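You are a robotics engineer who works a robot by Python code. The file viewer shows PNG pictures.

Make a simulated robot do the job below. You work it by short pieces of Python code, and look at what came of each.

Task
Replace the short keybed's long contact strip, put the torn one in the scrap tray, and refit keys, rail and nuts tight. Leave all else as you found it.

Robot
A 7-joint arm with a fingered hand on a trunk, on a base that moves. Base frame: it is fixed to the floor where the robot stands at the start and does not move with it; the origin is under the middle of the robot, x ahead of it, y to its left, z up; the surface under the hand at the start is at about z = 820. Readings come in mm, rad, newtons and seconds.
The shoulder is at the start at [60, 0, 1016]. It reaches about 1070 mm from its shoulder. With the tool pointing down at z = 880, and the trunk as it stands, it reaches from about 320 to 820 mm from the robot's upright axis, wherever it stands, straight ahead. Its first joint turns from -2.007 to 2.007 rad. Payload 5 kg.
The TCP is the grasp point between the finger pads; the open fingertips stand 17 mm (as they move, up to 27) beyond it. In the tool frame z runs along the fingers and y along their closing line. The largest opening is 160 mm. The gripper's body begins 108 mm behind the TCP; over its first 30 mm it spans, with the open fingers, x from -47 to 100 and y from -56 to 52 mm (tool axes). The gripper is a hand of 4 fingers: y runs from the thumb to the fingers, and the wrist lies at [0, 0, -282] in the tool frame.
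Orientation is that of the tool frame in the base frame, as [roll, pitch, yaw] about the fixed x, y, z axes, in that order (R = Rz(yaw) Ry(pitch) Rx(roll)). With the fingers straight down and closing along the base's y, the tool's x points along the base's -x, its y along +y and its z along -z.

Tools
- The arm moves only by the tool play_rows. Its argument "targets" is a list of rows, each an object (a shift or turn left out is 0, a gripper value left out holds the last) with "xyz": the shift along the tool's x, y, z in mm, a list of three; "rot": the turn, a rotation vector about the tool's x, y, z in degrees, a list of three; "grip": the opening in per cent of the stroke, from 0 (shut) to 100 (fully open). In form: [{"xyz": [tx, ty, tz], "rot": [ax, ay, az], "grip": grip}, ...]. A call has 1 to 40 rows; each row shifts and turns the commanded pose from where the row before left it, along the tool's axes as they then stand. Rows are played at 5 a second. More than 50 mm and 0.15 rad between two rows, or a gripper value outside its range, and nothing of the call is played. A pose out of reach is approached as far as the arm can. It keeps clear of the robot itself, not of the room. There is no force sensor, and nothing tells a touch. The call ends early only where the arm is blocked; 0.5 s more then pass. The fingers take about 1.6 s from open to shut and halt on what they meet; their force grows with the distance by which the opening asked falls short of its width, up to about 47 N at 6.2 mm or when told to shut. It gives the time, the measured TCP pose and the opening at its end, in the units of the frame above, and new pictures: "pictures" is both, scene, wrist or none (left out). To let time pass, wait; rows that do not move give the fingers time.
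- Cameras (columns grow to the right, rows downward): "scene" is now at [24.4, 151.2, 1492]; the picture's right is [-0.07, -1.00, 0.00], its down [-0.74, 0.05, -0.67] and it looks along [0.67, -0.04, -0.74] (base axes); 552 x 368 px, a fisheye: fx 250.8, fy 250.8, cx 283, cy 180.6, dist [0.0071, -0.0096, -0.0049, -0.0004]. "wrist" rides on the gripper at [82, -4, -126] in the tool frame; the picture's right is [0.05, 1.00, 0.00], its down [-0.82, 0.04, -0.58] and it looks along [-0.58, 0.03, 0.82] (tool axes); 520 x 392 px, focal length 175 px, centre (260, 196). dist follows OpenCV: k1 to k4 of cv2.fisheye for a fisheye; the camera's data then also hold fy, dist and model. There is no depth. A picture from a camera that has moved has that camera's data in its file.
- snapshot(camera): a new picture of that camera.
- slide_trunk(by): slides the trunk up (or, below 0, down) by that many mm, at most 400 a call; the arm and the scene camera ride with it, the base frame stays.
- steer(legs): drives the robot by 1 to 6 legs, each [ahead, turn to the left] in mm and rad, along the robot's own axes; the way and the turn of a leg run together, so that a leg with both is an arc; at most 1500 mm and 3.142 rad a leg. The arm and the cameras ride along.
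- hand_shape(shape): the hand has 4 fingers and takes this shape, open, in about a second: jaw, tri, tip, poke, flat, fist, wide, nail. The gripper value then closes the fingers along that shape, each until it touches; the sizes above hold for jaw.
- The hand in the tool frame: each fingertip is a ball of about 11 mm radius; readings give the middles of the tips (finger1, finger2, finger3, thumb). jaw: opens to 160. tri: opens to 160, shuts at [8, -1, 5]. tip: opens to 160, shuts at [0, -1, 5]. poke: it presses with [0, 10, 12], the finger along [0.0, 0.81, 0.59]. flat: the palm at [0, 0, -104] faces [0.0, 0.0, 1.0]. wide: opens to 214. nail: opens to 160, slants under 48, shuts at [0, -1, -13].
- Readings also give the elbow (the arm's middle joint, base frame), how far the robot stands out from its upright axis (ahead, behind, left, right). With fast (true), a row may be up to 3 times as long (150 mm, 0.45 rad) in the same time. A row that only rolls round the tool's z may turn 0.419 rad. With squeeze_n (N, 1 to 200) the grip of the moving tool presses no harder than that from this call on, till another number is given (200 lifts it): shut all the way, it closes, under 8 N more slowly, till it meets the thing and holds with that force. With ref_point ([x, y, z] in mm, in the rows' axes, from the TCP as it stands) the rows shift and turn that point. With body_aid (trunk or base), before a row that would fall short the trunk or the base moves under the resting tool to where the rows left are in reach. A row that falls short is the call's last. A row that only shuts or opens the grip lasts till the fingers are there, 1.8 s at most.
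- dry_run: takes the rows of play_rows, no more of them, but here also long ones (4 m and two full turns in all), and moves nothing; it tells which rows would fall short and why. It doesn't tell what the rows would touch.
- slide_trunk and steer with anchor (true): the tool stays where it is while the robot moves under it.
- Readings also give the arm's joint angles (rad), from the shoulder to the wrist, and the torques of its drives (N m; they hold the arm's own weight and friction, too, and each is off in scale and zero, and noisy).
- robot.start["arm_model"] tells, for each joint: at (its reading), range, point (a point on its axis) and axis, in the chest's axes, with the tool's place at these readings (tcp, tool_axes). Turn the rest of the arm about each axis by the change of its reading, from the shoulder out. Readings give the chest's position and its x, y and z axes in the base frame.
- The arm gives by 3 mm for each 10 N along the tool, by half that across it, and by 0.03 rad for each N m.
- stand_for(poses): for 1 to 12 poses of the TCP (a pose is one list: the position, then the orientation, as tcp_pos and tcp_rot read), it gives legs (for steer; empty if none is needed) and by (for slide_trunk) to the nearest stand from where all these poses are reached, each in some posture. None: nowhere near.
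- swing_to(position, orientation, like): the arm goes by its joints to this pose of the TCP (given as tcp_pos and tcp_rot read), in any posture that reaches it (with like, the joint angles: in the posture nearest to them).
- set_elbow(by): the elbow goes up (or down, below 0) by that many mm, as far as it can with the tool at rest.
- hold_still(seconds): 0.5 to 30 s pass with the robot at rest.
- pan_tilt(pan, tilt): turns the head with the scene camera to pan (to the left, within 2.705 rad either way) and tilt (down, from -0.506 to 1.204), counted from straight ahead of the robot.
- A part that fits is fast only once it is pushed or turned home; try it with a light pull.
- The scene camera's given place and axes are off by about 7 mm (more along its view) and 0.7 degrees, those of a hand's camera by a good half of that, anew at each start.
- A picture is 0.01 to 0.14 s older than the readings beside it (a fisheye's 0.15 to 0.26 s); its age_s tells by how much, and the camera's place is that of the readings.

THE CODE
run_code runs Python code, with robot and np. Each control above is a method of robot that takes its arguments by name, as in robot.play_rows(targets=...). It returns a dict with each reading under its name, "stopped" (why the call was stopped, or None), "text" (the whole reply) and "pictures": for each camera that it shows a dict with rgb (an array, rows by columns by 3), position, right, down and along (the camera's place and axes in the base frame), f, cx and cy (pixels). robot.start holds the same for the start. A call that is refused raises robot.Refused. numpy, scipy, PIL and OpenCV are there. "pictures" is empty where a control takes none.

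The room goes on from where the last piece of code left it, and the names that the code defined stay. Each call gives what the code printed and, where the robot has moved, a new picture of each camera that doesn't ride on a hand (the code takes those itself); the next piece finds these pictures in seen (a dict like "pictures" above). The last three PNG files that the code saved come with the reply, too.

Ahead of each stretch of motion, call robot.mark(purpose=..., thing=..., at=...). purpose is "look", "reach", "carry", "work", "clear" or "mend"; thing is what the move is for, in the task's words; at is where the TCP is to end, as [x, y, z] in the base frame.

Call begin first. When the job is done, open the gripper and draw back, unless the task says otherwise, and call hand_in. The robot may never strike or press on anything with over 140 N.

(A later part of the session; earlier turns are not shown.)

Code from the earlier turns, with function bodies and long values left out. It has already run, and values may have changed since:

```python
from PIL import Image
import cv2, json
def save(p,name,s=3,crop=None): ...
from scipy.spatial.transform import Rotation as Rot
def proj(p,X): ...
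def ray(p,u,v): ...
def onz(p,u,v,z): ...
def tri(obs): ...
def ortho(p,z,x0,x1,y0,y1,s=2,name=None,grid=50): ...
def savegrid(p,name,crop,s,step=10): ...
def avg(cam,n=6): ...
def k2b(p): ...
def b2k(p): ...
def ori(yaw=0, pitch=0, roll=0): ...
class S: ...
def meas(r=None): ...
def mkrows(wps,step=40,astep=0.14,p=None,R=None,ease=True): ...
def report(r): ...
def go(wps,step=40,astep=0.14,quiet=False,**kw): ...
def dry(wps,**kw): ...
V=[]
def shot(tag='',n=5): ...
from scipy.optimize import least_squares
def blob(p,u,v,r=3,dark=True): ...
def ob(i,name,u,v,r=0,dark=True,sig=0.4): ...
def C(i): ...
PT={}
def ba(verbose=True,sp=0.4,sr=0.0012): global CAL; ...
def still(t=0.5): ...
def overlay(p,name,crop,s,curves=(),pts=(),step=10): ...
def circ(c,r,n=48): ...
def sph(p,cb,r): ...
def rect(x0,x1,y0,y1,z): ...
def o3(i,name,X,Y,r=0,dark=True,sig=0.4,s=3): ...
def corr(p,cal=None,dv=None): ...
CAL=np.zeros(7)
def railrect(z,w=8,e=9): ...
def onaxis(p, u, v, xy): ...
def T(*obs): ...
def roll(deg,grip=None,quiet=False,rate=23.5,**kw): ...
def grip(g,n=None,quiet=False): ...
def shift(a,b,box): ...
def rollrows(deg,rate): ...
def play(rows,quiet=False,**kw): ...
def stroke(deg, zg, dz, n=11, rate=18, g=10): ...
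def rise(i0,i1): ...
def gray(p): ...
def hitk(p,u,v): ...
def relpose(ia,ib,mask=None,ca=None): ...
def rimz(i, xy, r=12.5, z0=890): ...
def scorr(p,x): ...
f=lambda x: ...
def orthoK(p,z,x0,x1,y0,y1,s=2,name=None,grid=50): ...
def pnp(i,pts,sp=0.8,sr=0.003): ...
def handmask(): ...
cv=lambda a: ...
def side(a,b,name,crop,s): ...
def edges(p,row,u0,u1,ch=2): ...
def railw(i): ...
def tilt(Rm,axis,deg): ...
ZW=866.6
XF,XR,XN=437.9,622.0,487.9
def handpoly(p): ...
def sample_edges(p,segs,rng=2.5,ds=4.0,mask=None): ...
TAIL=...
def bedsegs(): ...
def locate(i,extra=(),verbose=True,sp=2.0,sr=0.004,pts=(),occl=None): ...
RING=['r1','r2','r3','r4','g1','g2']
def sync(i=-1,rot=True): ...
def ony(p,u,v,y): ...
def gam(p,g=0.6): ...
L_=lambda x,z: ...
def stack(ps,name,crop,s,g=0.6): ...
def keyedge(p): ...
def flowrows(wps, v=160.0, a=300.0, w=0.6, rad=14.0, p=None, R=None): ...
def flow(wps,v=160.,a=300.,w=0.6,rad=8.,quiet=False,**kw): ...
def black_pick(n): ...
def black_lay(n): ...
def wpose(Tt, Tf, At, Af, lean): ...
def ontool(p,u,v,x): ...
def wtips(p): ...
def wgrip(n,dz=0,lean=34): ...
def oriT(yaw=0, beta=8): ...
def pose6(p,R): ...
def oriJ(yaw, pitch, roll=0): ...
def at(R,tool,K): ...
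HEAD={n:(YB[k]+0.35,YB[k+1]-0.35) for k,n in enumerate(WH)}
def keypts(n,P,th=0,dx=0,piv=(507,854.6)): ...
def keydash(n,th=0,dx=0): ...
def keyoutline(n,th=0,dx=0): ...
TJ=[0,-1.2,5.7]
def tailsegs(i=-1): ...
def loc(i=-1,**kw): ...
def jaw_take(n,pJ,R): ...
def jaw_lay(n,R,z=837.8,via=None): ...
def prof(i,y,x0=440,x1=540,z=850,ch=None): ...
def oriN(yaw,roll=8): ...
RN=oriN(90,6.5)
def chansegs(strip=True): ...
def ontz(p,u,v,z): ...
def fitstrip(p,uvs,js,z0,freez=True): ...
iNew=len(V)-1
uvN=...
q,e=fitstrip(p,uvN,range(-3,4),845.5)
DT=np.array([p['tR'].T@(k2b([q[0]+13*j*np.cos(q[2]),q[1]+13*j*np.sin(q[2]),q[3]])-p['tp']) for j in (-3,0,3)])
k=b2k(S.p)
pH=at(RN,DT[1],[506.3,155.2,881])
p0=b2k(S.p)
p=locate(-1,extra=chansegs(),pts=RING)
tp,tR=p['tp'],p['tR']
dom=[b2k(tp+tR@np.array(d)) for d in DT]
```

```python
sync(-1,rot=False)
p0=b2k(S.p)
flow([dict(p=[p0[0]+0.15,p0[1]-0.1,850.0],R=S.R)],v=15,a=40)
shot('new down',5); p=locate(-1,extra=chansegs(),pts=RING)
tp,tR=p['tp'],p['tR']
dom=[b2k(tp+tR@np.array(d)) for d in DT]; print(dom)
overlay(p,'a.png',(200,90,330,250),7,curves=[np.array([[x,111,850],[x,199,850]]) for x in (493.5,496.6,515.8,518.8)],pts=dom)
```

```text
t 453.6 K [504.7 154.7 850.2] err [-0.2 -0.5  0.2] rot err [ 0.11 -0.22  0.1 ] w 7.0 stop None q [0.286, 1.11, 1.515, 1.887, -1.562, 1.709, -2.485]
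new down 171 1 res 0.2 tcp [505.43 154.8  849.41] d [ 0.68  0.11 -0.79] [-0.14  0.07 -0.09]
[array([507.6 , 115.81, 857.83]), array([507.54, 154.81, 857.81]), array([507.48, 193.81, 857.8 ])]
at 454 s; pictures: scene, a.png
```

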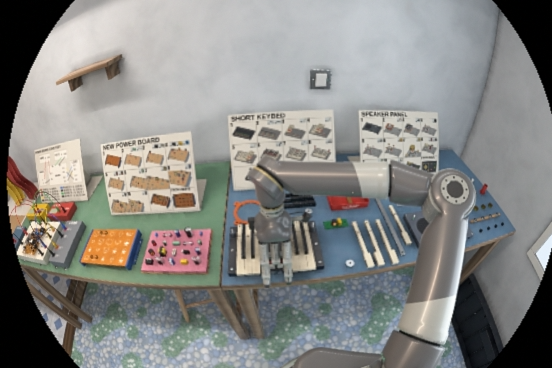

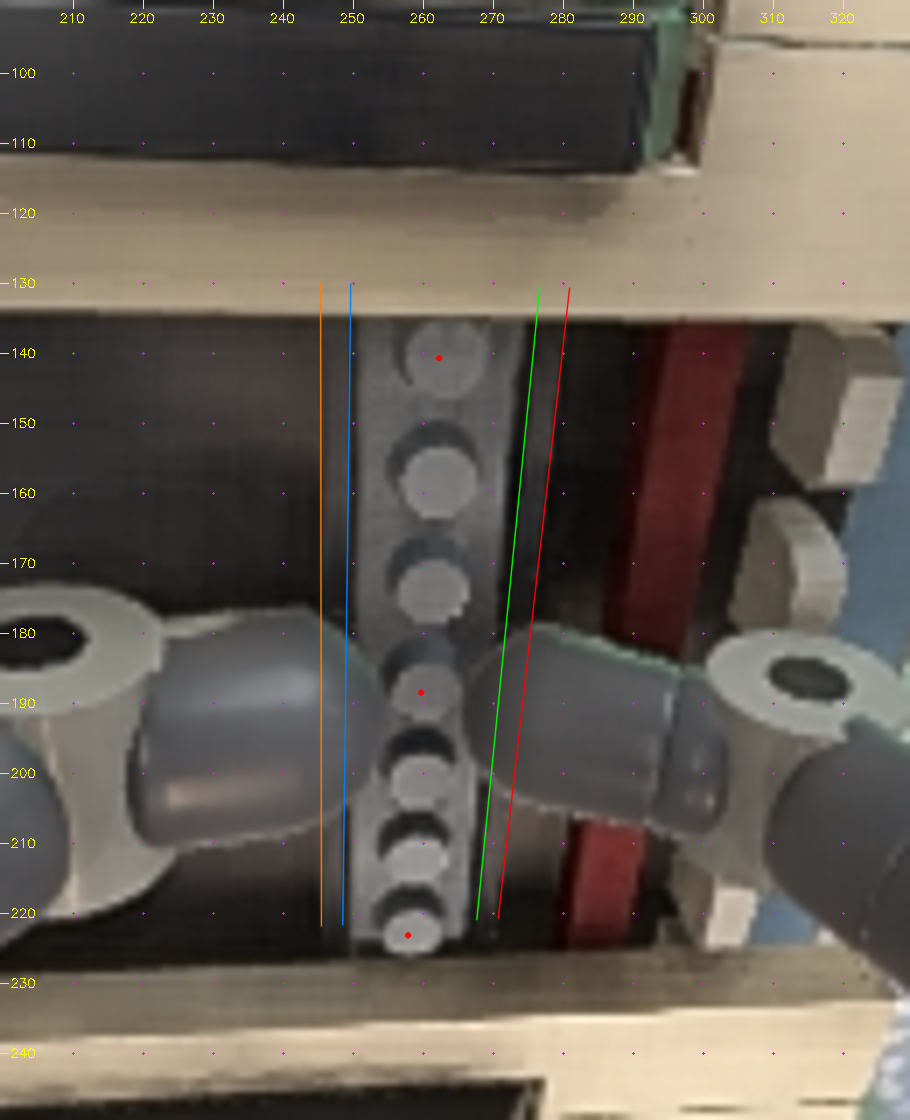

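```python
robot.mark(purpose='clear',thing='new contact strip',at=list(k2b([505.4,154.8,849.6])))
grip(10,10); play([{},{}])
shot('new rel',6); p=locate(-1,extra=chansegs(),pts=RING)
dom=[[506.4,155.2+13*j,854.7] for j in range(-3,4)]
overlay(p,'a.png',(200,90,330,250),7,curves=[np.array([[x,111,850],[x,199,850]]) for x in (493.5,496.6,515.8,518.8)],pts=dom)
overlay(C(126),'b.png',(200,90,330,250),7,curves=[np.array([[x,111,850],[x,199,850]]) for x in (493.5,496.6,515.8,518.8)],pts=dom)
```

```text
t 454.9 K [504.7 154.8 850.3] err [-0.3 -0.4  0.3] rot err [ 0.23 -0.22  0.1 ] w 16.0 stop None q [0.286, 1.11, 1.515, 1.887, -1.562, 1.709, -2.485]
   tips [0.0, 17.7, -11.9] [0.2, -21.4, -13.7] tq [-0.64, -21.82, 7.81, -2.74, 0.48, 0.07, 0.27]
t 455.8 K [504.7 154.8 850.3] err [-0.3 -0.4  0.3] rot err [ 0.23 -0.34  0.1 ] w 16.0 stop None q [0.286, 1.11, 1.515, 1.887, -1.562, 1.709, -2.485]
new rel 180 1 res 0.22 tcp [505.61 155.02 849.46] d [ 0.92  0.2  -0.84] [-0.26  0.22 -0.11]
at 456 s; pictures: scene, a.png, b.png
```

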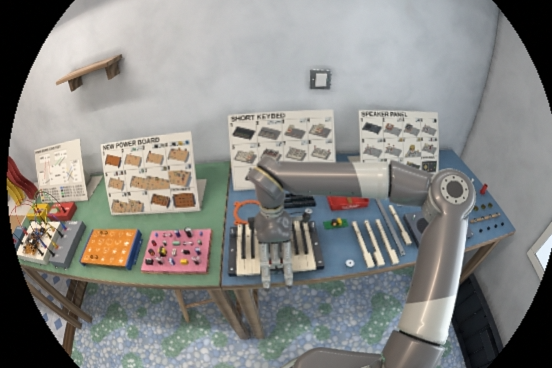

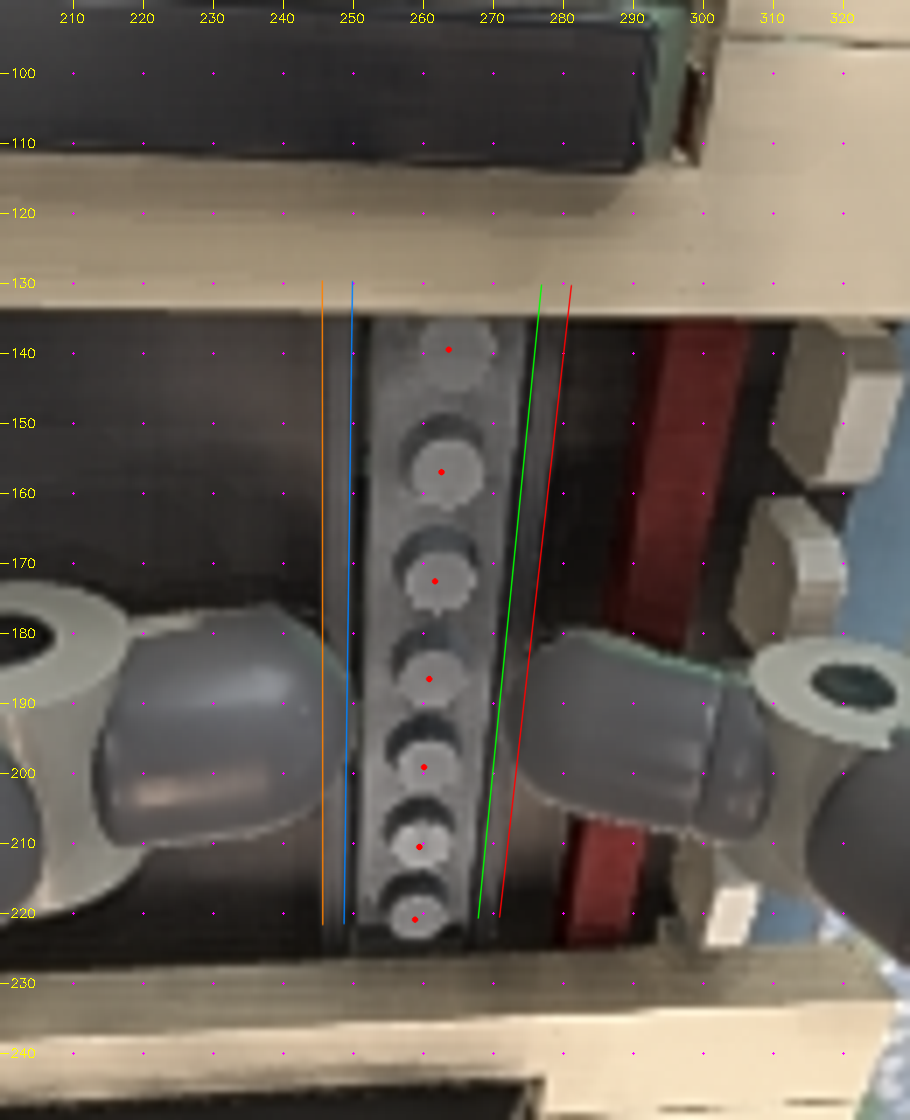

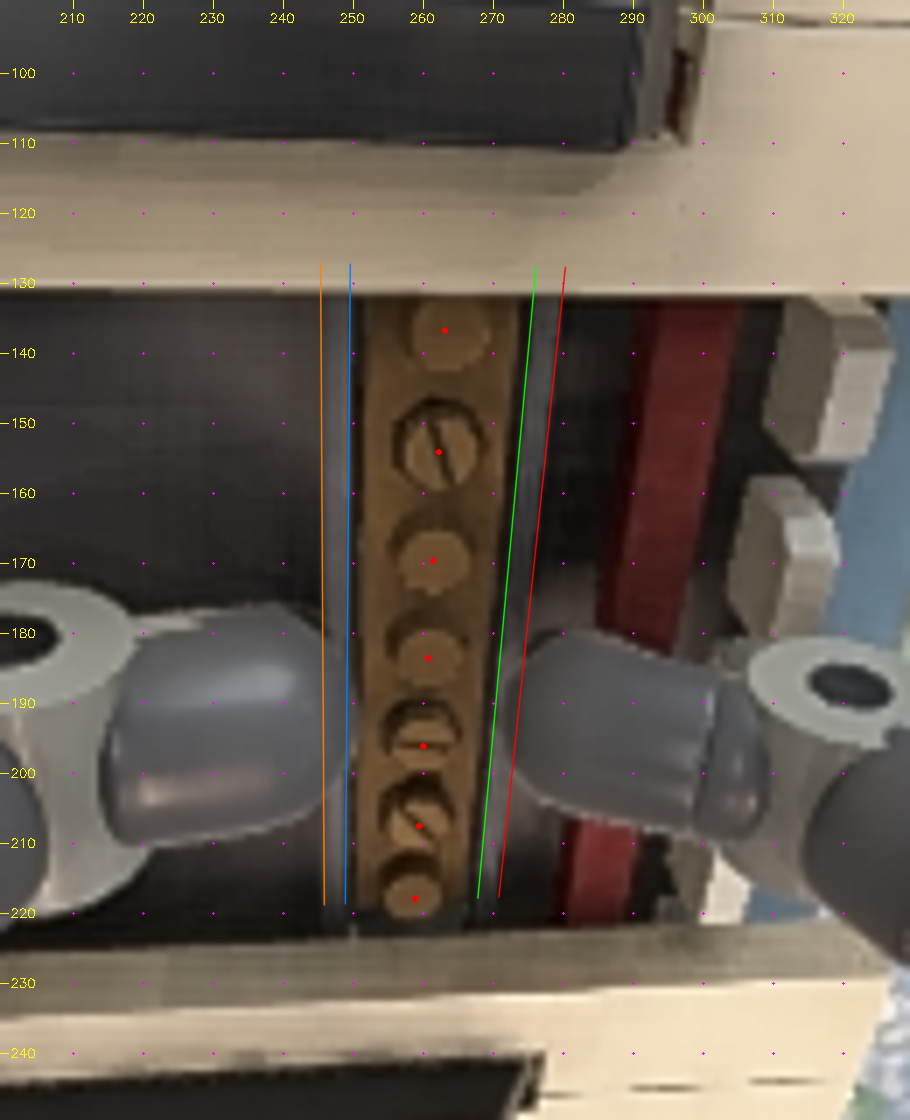

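```python
sync(-1,rot=False); p0=b2k(S.p)
robot.mark(purpose='work',thing='new contact strip',at=list(k2b([505.6,155.1,851.3])))
go([dict(p=[p0[0],155.15,856.5],step=4)],quiet=True)
grip(0,10,quiet=True)
go([dict(p=[p0[0],155.15,851.3],step=1.8)])
print(S.last['joint torques'])
shot('new press',6); p=locate(-1,extra=chansegs(),pts=RING)
dom=[[506.4,155.2+13*j,854.7] for j in range(-3,4)]
overlay(p,'a.png',(200,90,330,250),7,curves=[np.array([[x,111,850],[x,199,850]]) for x in (493.5,496.6,515.8,518.8)],pts=dom)
```

```text
t 459.1 K [504.3 156.8 851.5] err [-1.3  1.6  0.2] rot err [ 0.12 -0.34  0.21] w 0.0 stop None q [0.286, 1.11, 1.52, 1.885, -1.564, 1.716, -2.487]
[-0.46, -22.1, 7.76, -2.38, 0.6, -0.05, 0.14]
new press 167 2 res 0.2 tcp [505.27 155.77 851.18] d [ 0.94 -0.99 -0.32] [-0.15  0.24 -0.24]
at 459 s; pictures: scene, a.png
```

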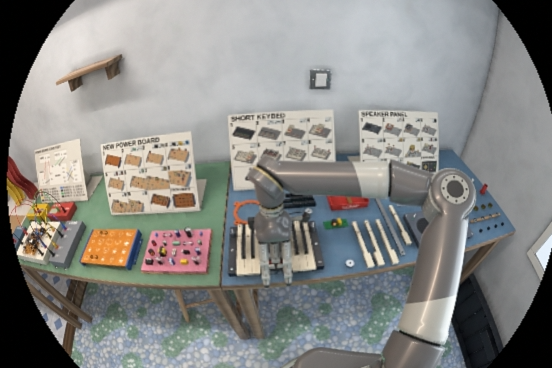

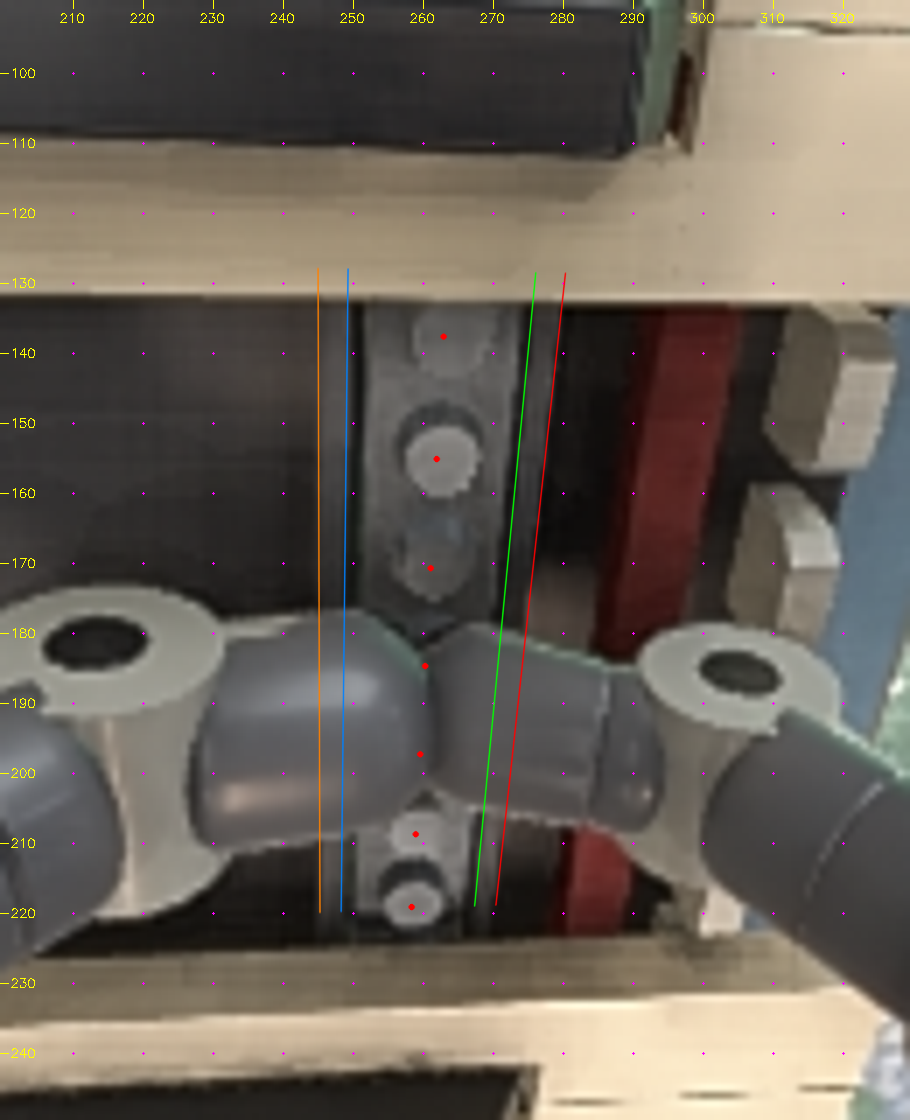

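```python
p0=b2k(S.p)
go([dict(p=[p0[0],p0[1],849.0],step=1.2)])
print(S.last['joint torques'], S.last['fingertips'])
shot('new press2',6); p=locate(-1,extra=chansegs(),pts=RING)
overlay(p,'a.png',(200,90,330,250),7,curves=[np.array([[x,111,850],[x,199,850]]) for x in (493.5,496.6,515.8,518.8)],pts=dom)
```

```text
t 459.8 K [504.6 156.8 851.1] err [-1.1  1.6  2.1] rot err [ 0.17 -0.34  0.04] w 0.0 stop None q [0.284, 1.112, 1.52, 1.883, -1.566, 1.716, -2.487]
[-0.32, -20.58, 7.15, -1.76, 0.17, -0.15, 0.14] [[30.3, 94.4, 4.5], [0.4, 6.8, -12.2], [-30.1, 93.8, 3.2], [0.5, -11.1, -14.2]]
new press2 168 2 res 0.21 tcp [505.68 155.97 850.74] d [ 1.13 -0.82 -0.36] [-0.23  0.3  -0.04]
at 460 s; pictures: scene, a.png
```

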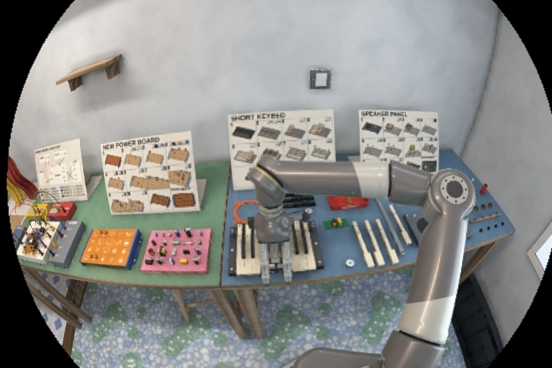

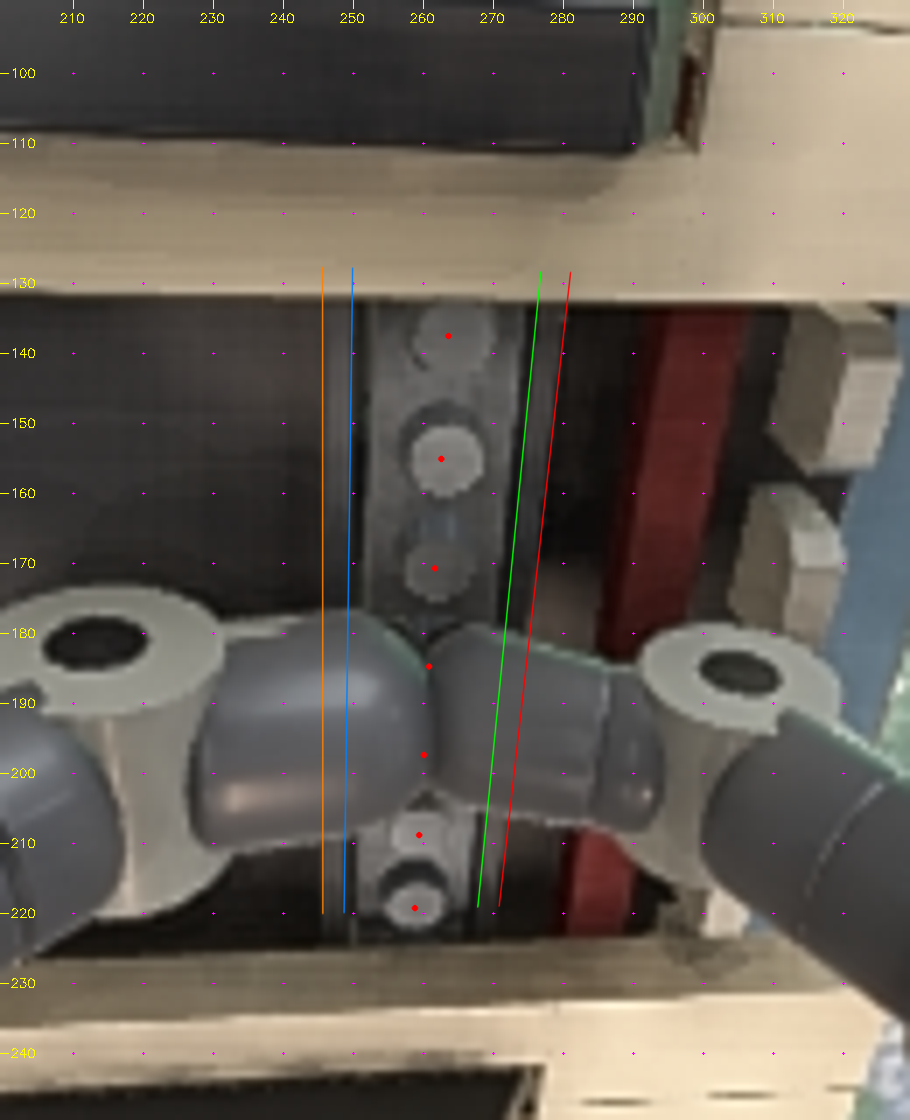

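```python
for i in (120,121,122,123): print(V[i]['tag'],b2k(V[i]['tp']).round(1), b2k(C(i)['tp']).round(1))
Image.fromarray(np.vstack([np.hstack([V[120]['rgb'],V[121]['rgb']]),np.hstack([V[122]['rgb'],V[123]['rgb']])])).save('a.png')
sc=seen['scene'] if 'scene' in seen else None
p=avg('scene',4); savegrid(p,'b.png',(220,170,460,300),5,20)
```

```text
G jaw grip [561.7 168.3 871.3] [562.2 168.5 871.8]
G jaw up8 [560.9 168.4 880.8] [561.6 168.4 880.5]
G down [ 556.5 -135.4  839.6] [ 556.5 -135.4  839.6]
G rel [ 557.1 -133.7  837.7] [ 557.1 -133.7  837.7]
at 460 s; pictures: a.png, b.png
```

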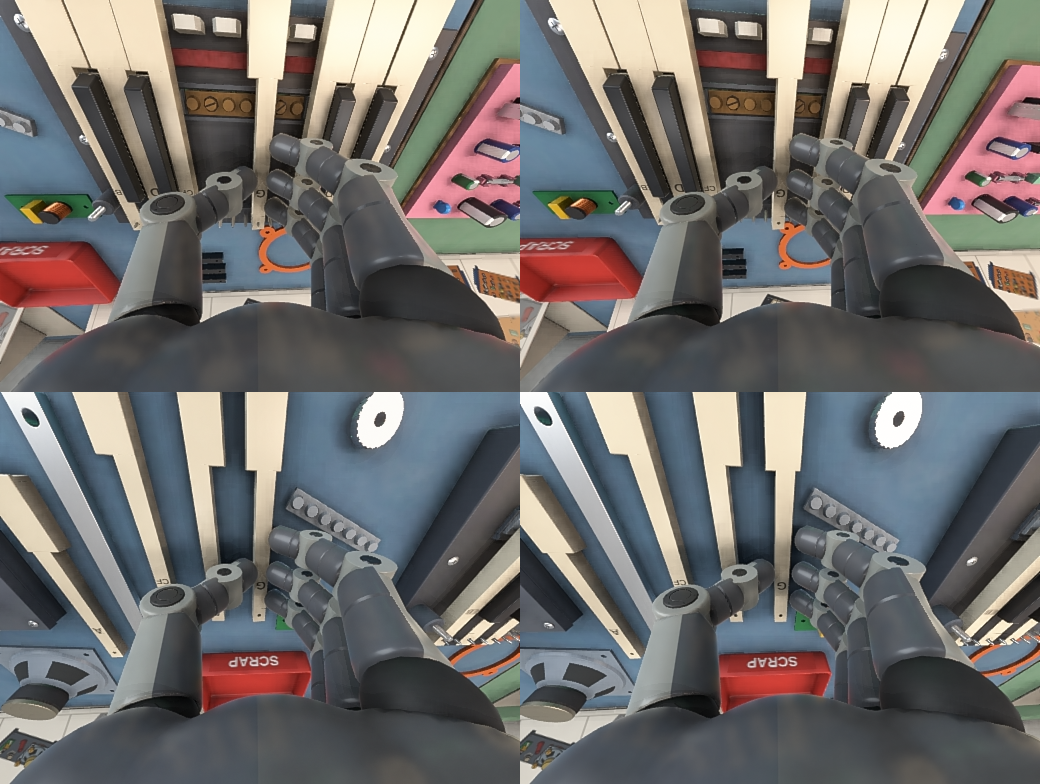

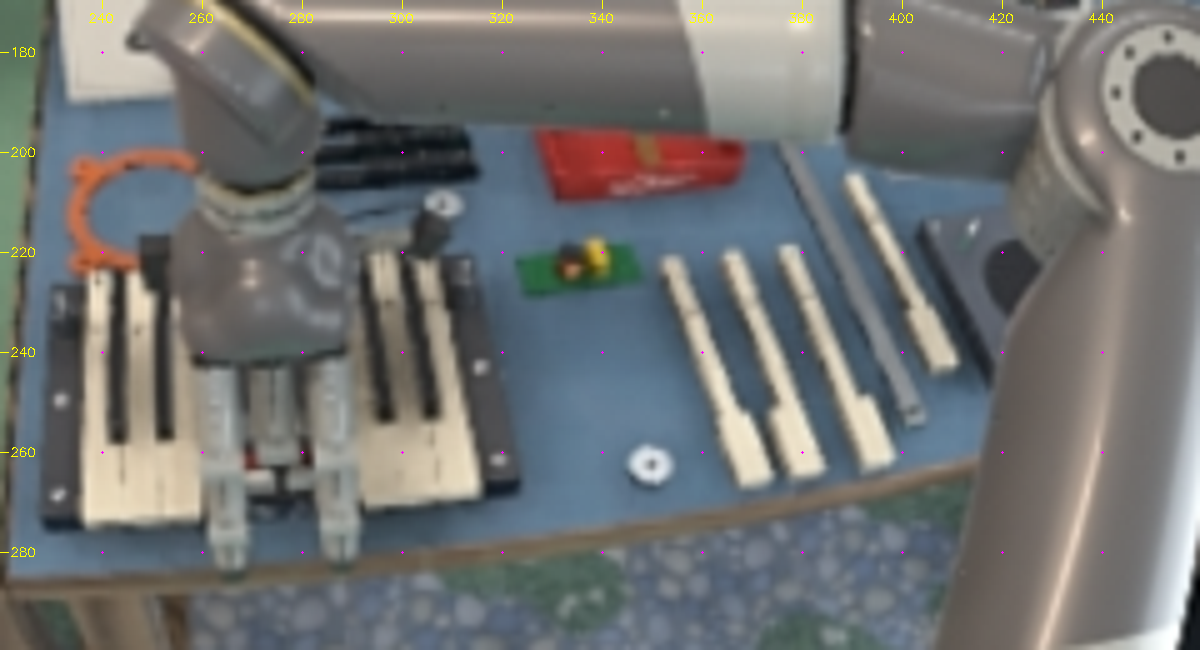

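```python
print(PT,RING,CAL)
ims=[np.array(Image.fromarray(gam(V[q],0.9)['rgb']).crop((215,0,305,250)).resize((90*4,250*4),Image.BICUBIC)) for q in (120,96,106,115)]
Image.fromarray(np.hstack(ims)).save('a.png')
```

```text
{'nutL': array([459.34, 471.75, 888.29]), 'r1': array([566.69, 404.48, 826.57]), 'r2': array([530.86, 491.38, 826.61]), 'r3': array([617.54, 526.8 , 826.76]), 'r4': array([653.52, 440.27, 826.37]), 'scrFL': array([340.06, 429.77, 847.05]), 'scrFR': array([430.92, 180.72, 845.95]), 'scrML': array([405.64, 453.66, 846.77]), 'nutR': array([548.81, 225.81, 888.6 ]), 'scrMR': array([496.62, 204.34, 845.86]), 'g1': array([599.55, 180.9 , 825.94]), 'g2': array([624.07, 117.06, 824.72]), 'pinA': array([527.3 , 343.29, 866.78]), 'pinB': array([536.1 , 318.97, 867.24]), 'pinC2': array([540.84, 306.25, 866.78]), 'pinE1': array([504.73, 404.92, 866.68]), 'pinF': array([509.57, 392.3 , 866.62]), 'pinG': array([518.33, 367.73, 867.22]), 'baseRR': array([590.04, 226.68, 845.01]), 'kErr': array([570.43, 251.49, 866.79]), 'railFR': array([544.33, 212.48, 874.7 ]), 'railRR': array([559.06, 218.04, 875.11])} ['r1', 'r2', 'r3', 'r4', 'g1', 'g2'] [-3.93  0.02 -2.43 -0.   -0.    0.    0.  ]
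at 460 s; pictures: a.png
```

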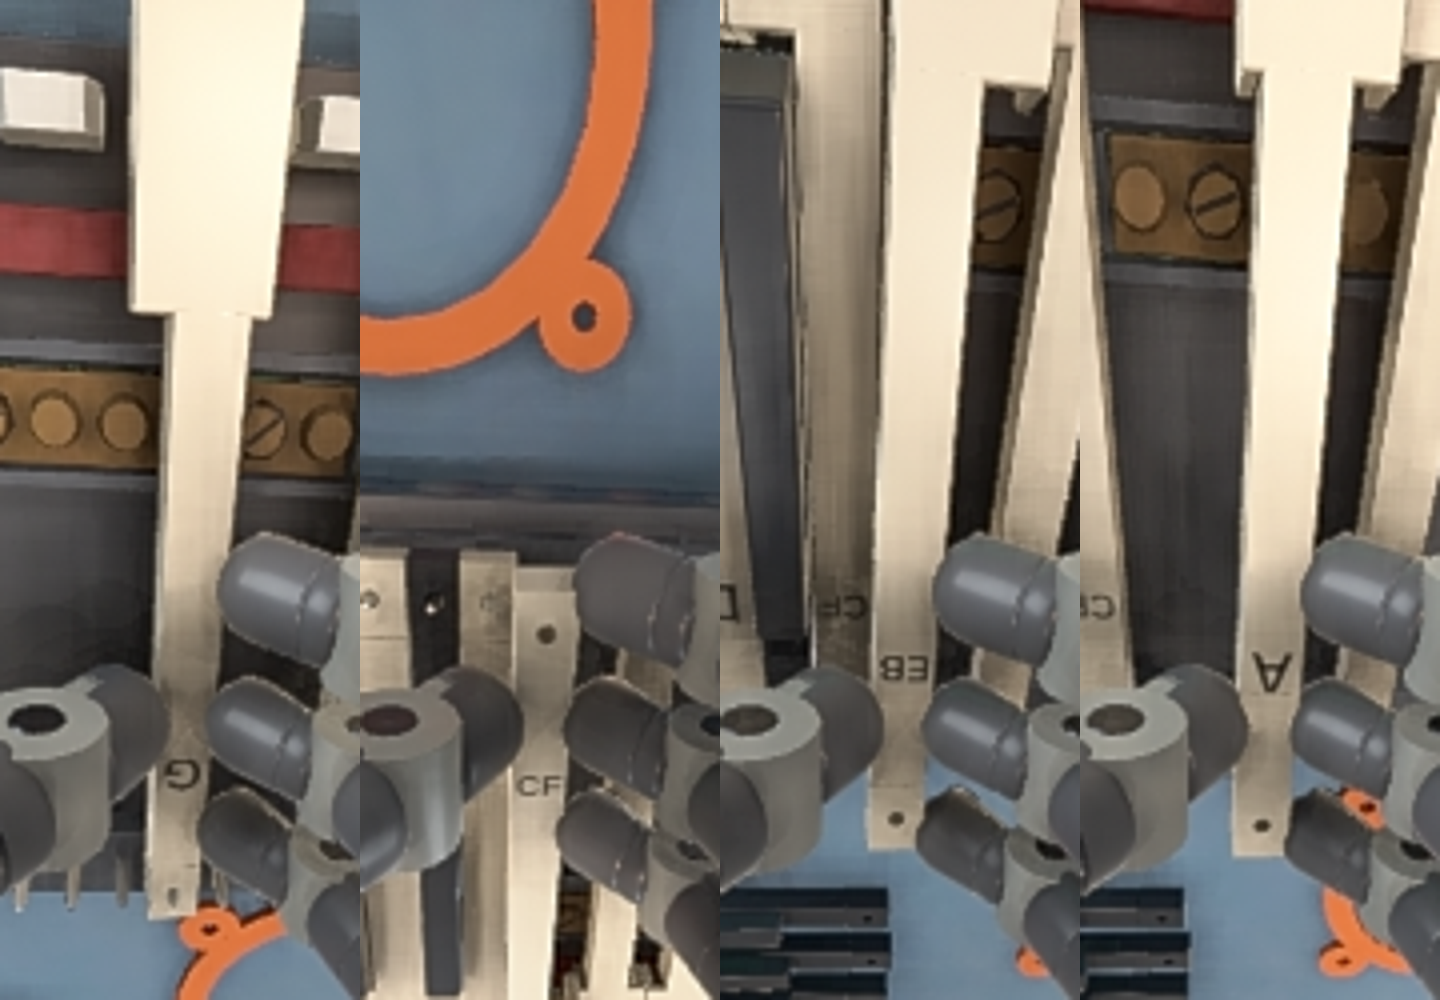

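```python
PINY={'B':116.2,'A#':129.1,'A':142.2,'G#':155.2,'G':168.3,'F#':181.3,'F':194.3}
PINX=613.0
def kx(n,q,P):
    # key points (seated K coordinates) -> K, pose q=(hole's lower mouth xyz, roll, nose-down pitch, yaw in deg)
    R=Rot.from_euler('xyz',[q[3],-q[4],q[5]],degrees=True).as_matrix()
    return (np.array(P,float)-[PINX,PINY[n],854.6])@R.T+q[:3]
def ksegs(n):
    t,h=TAIL[n],HEAD[n]
    s=[([XN+3,t[0],ZW],[XR-2,t[0],ZW],[0,1,0]),([XN+3,t[1],ZW],[XR-2,t[1],ZW],[0,-1,0]),([XR,t[0]+2,ZW],[XR,t[1]-2,ZW],[-1,0,0]),
       ([XF+2,h[0],ZW],[XN-2,h[0],ZW],[0,1,0]),([XF+2,h[1],ZW],[XN-2,h[1],ZW],[0,-1,0]),([XF,h[0]+2,ZW],[XF,h[1]-2,ZW],[1,0,0])]
    if h[1]-t[1]>2.5: s.append(([XN,t[1]+1,ZW],[XN,h[1]-0.7,ZW],[-1,0,0]))
    if t[0]-h[0]>2.5: s.append(([XN,h[0]+0.7,ZW],[XN,t[0]-1,ZW],[-1,0,0]))
    return s
def kguess(i,n,xp,pitch):
    p=C(i); tj=b2k(p['tp']+p['tR']@np.array(TJ)); q=np.array([0,0,0,0,pitch,0.]); q[:3]=tj-kx(n,q,[xp,PINY[n],ZW]); return q
def fitkey(i,n,q0,sig=(4,1.5,1.0,1.0,0.7,1.5),hole=True,verbose=True,name=None,skip=(),rngs=(4,2,1.3)):
    p=C(i); q=np.array(q0,float); sig=np.array(sig); S0=ksegs(n)
    tm=np.zeros((392,520),np.uint8); tm[298:]=1
    for t in p['tips']:
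        c=p['tp']+p['tR']@t; d=(c-p['position'])@p['along']; cv2.circle(tm,tuple(int(round(a)) for a in proj(p,c)),int(12.5*175/d+1),1,-1)
    tm=tm>0
    for rng in rngs:
        X=[];U=[];N=[];J=[]
        for j,(a,b,d) in enumerate(S0):
            if j in skip: continue
            A,B=kx(n,q,a),kx(n,q,b); E=sample_edges(p,[(A,B,d)],rng,ds=4.0 if j in(0,1,3,4) else 1.5,mask=tm)
            for e in E:
                s=np.linalg.norm(b2k(e[0])-A)/np.linalg.norm(B-A); X.append(np.array(a)+(np.array(b)-a)*s); U.append(e[1]); N.append(e[2]); J.append(j)
        X,U,N=map(np.array,(X,U,N)); H=[PINX,PINY[n],ZW]
        if hole: hu=np.array(blob(p,*proj(p,k2b(kx(n,q,H))),4))
        f=lambda q:np.r_[((proj(p,k2b(kx(n,q,X)))-U)*N).sum(1)/0.3,(proj(p,k2b(kx(n,q,H)))-hu)/0.12 if hole else [],(q-q0)/sig]
        s=least_squares(f,q,loss='soft_l1'); q=s.x
    if verbose:
        r=s.fun[:len(J)]*0.3; J=np.array(J)
        print(V[i]['tag'],'mouth',q[:3].round(2),'rpy',q[3:].round(2),'front top',kx(n,q,[XF,np.mean(HEAD[n]),ZW]).round(1),'| dy head',round(kx(n,q,[463,PINY[n],ZW])[1]-PINY[n],2),{int(j):(int((J==j).sum()),float(r[J==j].mean().round(2))) for j in set(J)},(s.fun[len(J):len(J)+2]*0.12).round(2) if hole else '')
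    if name:
        h,t=HEAD[n],TAIL[n]; O=[[XF,h[0],ZW],[XF,h[1],ZW],[XN,h[1],ZW],[XN,t[1],ZW],[XR,t[1],ZW],[XR,t[0],ZW],[XN,t[0],ZW],[XN,h[0],ZW],[XF,h[0],ZW]]
        overlay(p,name,(195,0,335,250),5,curves=[kx(n,q,O)],pts=[kx(n,q,H)])
    return q
for i,n,xp,pt,hl in ((120,'G',562,0,False),(121,'G',562,0,True),(95,'F',588,6.3,True),(96,'F',588,6.3,True),(105,'B',588,6.3,True),(106,'B',588,6.3,True),(114,'A',588,6.3,True),(115,'A',588,6.3,True)):
    fitkey(i,n,kguess(i,n,xp,pt),hole=hl,name='k%d.png'%i if i in (120,96,115) else None)
```

```text
G jaw grip mouth [612.95 166.86 856.03] rpy [ 0.2  -1.14 -0.78] front top [438.1 167.5 871.5] | dy head 0.56 {0: (25, 0.26), 1: (14, 0.84), 2: (5, -0.1), 3: (5, -0.13), 4: (7, -0.18), 6: (2, -0.34), 7: (3, 0.23)} 
G jaw up8 mouth [612.44 167.39 864.76] rpy [ 0.49 -0.73 -0.36] front top [437.5 166.6 879. ] | dy head -0.08 {0: (25, 0.6), 1: (15, 0.72), 2: (5, 0.14), 3: (7, -0.21), 4: (7, -0.13), 6: (2, -0.45), 7: (3, 0.3)} [-1.09  0.17]
F jaw grip mouth [621.85 196.46 879.46] rpy [0.09 8.29 0.98] front top [447.  188.5 866.1] | dy head -0.42 {0: (19, 0.11), 1: (26, 0.1), 2: (4, 0.27), 3: (8, -1.18), 4: (11, -0.23), 5: (12, -0.01), 6: (5, -0.08)} [-0.07 -5.04]
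F jaw up8 mouth [622.87 197.16 890.27] rpy [1.22 9.29 0.75] front top [448.2 189.6 873.8] | dy head 0.64 {0: (19, 0.22), 1: (26, 0.13), 2: (4, 0.21), 3: (11, -0.83), 4: (11, -0.14), 5: (12, 0.05), 6: (5, 0.08)} [-0.3  -4.96]
B jaw grip mouth [617.24 114.34 873.63] rpy [ 0.34  6.26 -0.89] front top [442.  121.9 866.5] | dy head 0.42 {0: (27, 0.15), 1: (17, 0.11), 2: (4, 0.08), 3: (1, -0.47), 6: (5, 0.03)} [-0.92  0.06]
B jaw up8 mouth [618.81 114.25 880.36] rpy [ 0.28  4.69 -0.63] front top [443.4 121.  878. ] | dy head -0.36 {0: (26, 0.13), 1: (17, 0.19), 2: (4, 0.19), 3: (1, 0.87), 6: (5, 0.02)} [-0.91  0.35]
A jaw grip mouth [617.28 142.29 874.9 ] rpy [-0.21  3.58  0.15] front top [441.8 143.5 875.9] | dy head -0.26 {0: (26, 0.15), 1: (17, 0.26), 2: (5, 0.1), 6: (3, 0.44), 7: (2, -0.42)} [-0.92  0.42]
A jaw up8 mouth [618.13 140.85 882.19] rpy [-0.28  2.4   0.03] front top [442.7 142.4 886.8] | dy head -1.38 {0: (26, 0.09), 1: (16, 0.24), 2: (5, 0.12), 6: (3, 0.32), 7: (2, -0.56)} [-1.02  0.64]
at 460 s; pictures: k120.png, k96.png, k115.png
```

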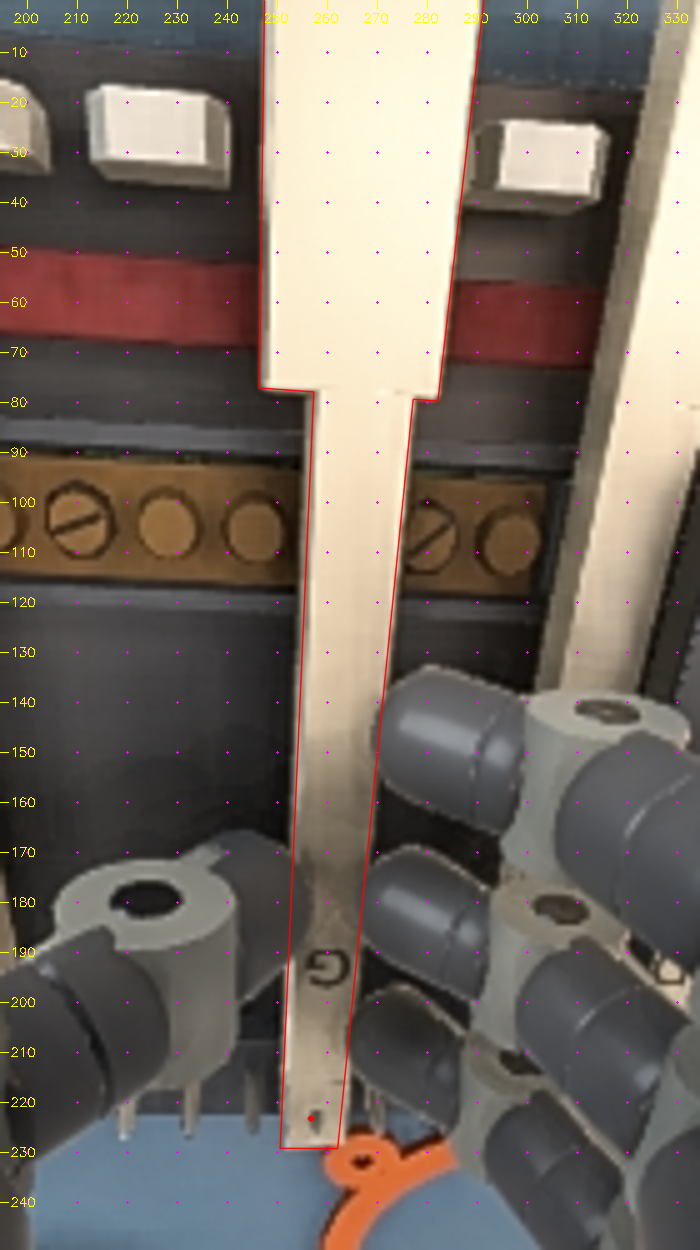

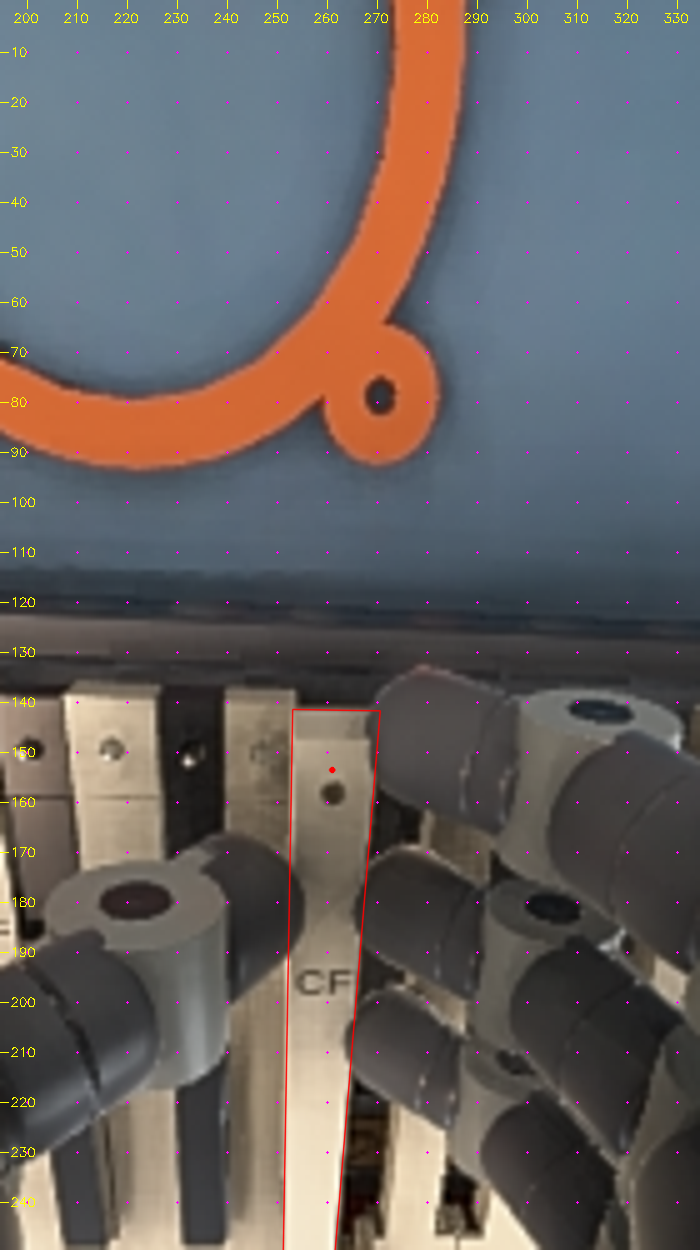

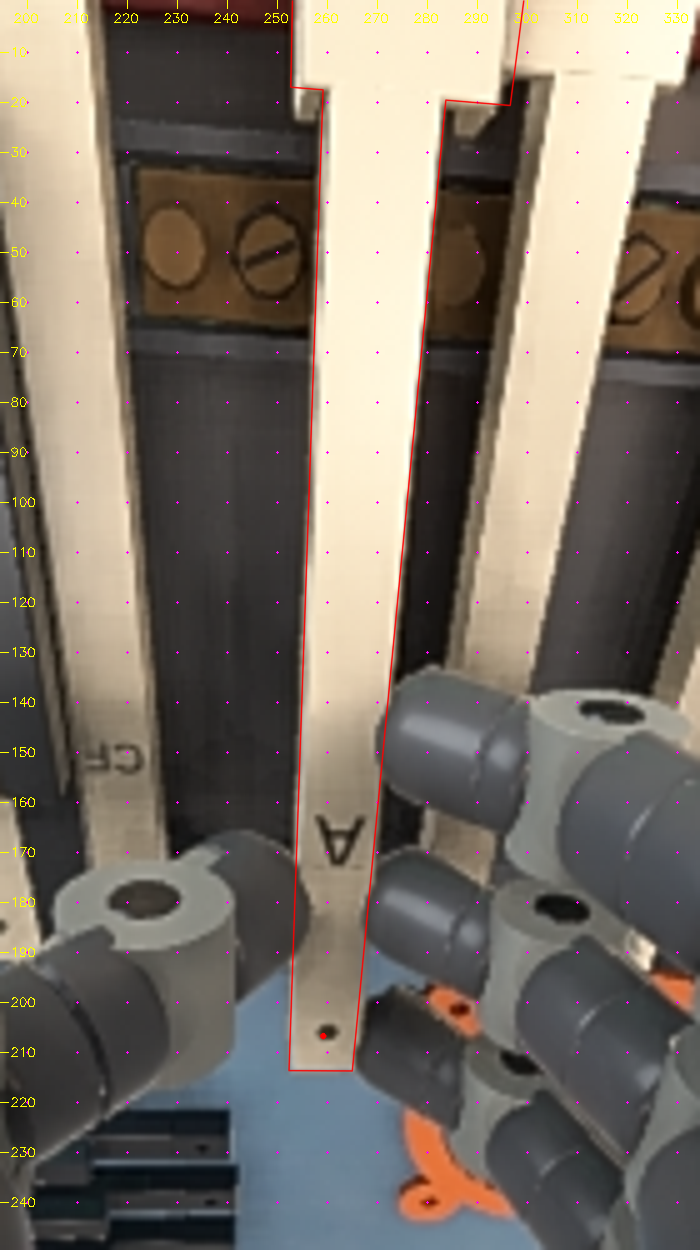

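```python
for i in (118,119,120):
    p=C(i); print(V[i]['tag'],b2k(p['position']).round(1))
    for j,(a,b,d) in enumerate(ksegs('G')):
        E=sample_edges(p,[(a,b,d)],2.0,ds=6.0 if j in(0,1,3,4) else 1.5)
        if E:
            Q=np.array([b2k(onz(p,*e[1],ZW)) for e in E]); ax=1 if j in (0,1,3,4) else 0
            print('  ',j,a,Q[:,ax].round(1))
ims=[np.array(Image.fromarray(gam(V[q],0.8)['rgb']).crop((205,190,315,245)).resize((110*9,55*9),Image.BICUBIC)) for q in (119,121)]
Image.fromarray(np.vstack(ims)).save('a.png')
```

```text
G jaw pre [ 482.9  155.2 1014.4]
   0 [490.9, 162.2, 866.6] [161.7 161.6 161.7 161.6 161.4 161.4 161.4 161.3 161.3 161.1 161.  161.2 161.3 161.2 161.  161.  161.2 161.3 161.4 161.1 161.4]
   1 [490.9, 174.5, 866.6] [174.6 174.7 174.5 174.4 174.6 174.5 174.4 174.6 174.4 174.6 174.4 174.6 174.4 174.6 174.5 174.6 174.8 174.5 174.7 174.8 174.4]
   2 [622.0, 164.2, 866.6] [623.4 623.6 623.6 623.7 623.6]
   3 [439.9, 155.54999999999998, 866.6] [155.7 155.5 155.7 155.7 155.6]
   4 [439.9, 177.59, 866.6] [177.7 177.5 177.5 177.7 177.7]
   6 [487.9, 175.5, 866.6] [488. 488.]
   7 [487.9, 156.24999999999997, 866.6] [488.1 488.2 488.1]
G jaw open [483.9 156.8 999.6]
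   0 [490.9, 162.2, 866.6] [161.6 161.7 161.9 161.8 161.7 161.6 161.5 161.4 161.3 161.2 161.3 161.6 161.6 161.2 161.2 161.2 161.3 161.5 161.4 161.3 161.5]
   1 [490.9, 174.5, 866.6] [174.5 174.5 174.6 174.7 174.6 174.6 174.7 174.7 174.5 174.7 174.6 174.8 174.6 174.6 174.5 174.7 174.6 174.6 174.8 174.6 174.7]
   2 [622.0, 164.2, 866.6] [623.5 623.7 623.7 623.5 623.5]
   3 [439.9, 155.54999999999998, 866.6] [155.8 155.8 155.8 155.8]
   4 [439.9, 177.59, 866.6] [177.6 177.6 177.6 177.7 177.7]
   6 [487.9, 175.5, 866.6] [488.2 488.2]
   7 [487.9, 156.24999999999997, 866.6] [488.2 488.2 488.2]
G jaw grip [484.8 156.9 999.6]
   0 [490.9, 162.2, 866.6] [161.7 161.8 161.4 161.6 161.7 161.3 161.4 161.3 161.2 161.  161.3 160.8 160.9 160.8 160.8 160.6 160.5 162.1]
   1 [490.9, 174.5, 866.6] [175.5 175.5 175.4 175.4 175.2 175.  173.4 174.3 175.  175.2 174.8 172.8 174.8 175.  174.3 173.  174.3 174.7 174.9 174.6]
   2 [622.0, 164.2, 866.6] [623.8 623.4 623.1 622.8 622.8]
   3 [439.9, 155.54999999999998, 866.6] [156.2 156. ]
   4 [439.9, 177.59, 866.6] [178.6 178.6 178.6 178.7]
   6 [487.9, 175.5, 866.6] [488.1 488.2]
   7 [487.9, 156.24999999999997, 866.6] [488.2 488.2 488.2]
at 460 s; pictures: a.png
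```

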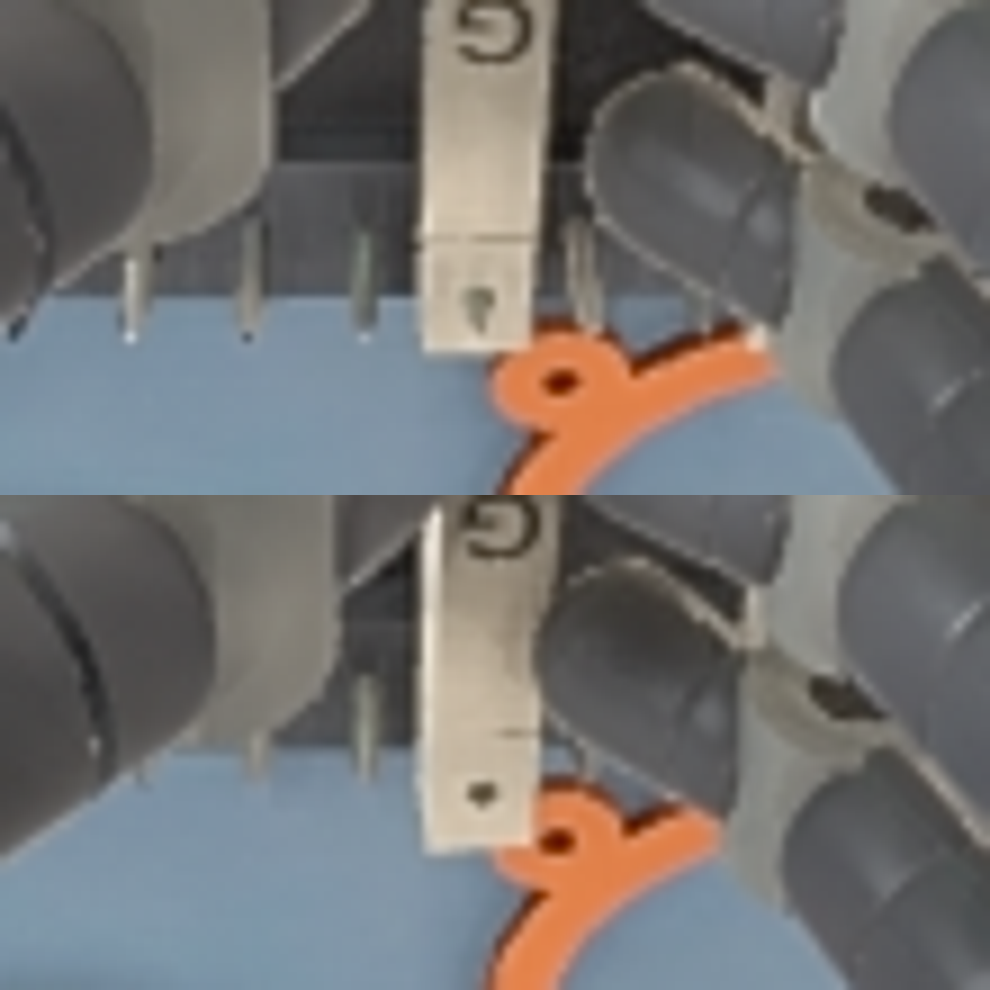

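```python
p=C(121)
hu=blob(p,258.6,223.2,4); print(hu)
E=sample_edges(p,[([623.6,165,875.2],[623.6,172,875.2],[-1,0,0])],2.5,ds=1.5)
e=np.mean([b2k(onz(p,*a[1],875.2)) for a in E],0); h=b2k(onz(p,*hu,875.2)); print(e,h,e[0]-h[0])
p=C(119)
for u in (219.5,232.6,245.4): print(b2k(onz(p,u,227.6,870)))
print(b2k(onz(p,*blob(p,258.2,223.2,3),ZW)))
XN_,XE_=488.15,623.6
def ksegs(n):
    t,h=TAIL[n],HEAD[n]; t=(PINY[n]-6.2,PINY[n]+6.3) 
    s=[([XN+3,t[0],ZW],[XR-2,t[0],ZW],[0,1,0]),([XN+3,t[1],ZW],[XR-2,t[1],ZW],[0,-1,0]),([XE_,t[0]+2,ZW],[XE_,t[1]-2,ZW],[-1,0,0]),
       ([XF+2,h[0]+.1,ZW],[XN-2,h[0]+.1,ZW],[0,1,0]),([XF+2,h[1],ZW],[XN-2,h[1],ZW],[0,-1,0]),([XF,h[0]+2,ZW],[XF,h[1]-2,ZW],[1,0,0])]
    s.append(([XN_,t[1]+1,ZW],[XN_,max(h[1]-0.7,t[1]+1.1),ZW],[-1,0,0]) if h[1]-t[1]>2.5 else None)
    s.append(([XN_,h[0]+0.7,ZW],[XN_,t[0]-1,ZW],[-1,0,0]) if t[0]-h[0]>2.5 else None)
    return s
```

```text
(np.float64(258.08158142453715), np.float64(222.65108252274865))
[623.17 168.48 875.2 ] [613.89 168.56 875.2 ] 9.280008187417366
[618.08 128.83 870.  ]
[618.2  142.24 870.  ]
[618.31 155.5  870.  ]
[615.55 168.68 866.6 ]
at 460 s; pictures: none, as the robot has not moved
```

```python
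cur=[np.array([[613.5,PINY[n],z] for z in (854.6,870,874)]) for n in PINY]
pts=[[613.5,PINY[n],z] for n in PINY for z in (854.6,874)]
overlay(gam(C(145),0.7),'a.png',(80,120,180,220),9,pts=pts)
overlay(gam(C(124),0.7),'b.png',(0,60,520,300),2,pts=pts)
overlay(gam(C(119),0.8),'c.png',(200,195,300,240),10,pts=pts)
```

```text
at 460 s; pictures: a.png, b.png, c.png
```

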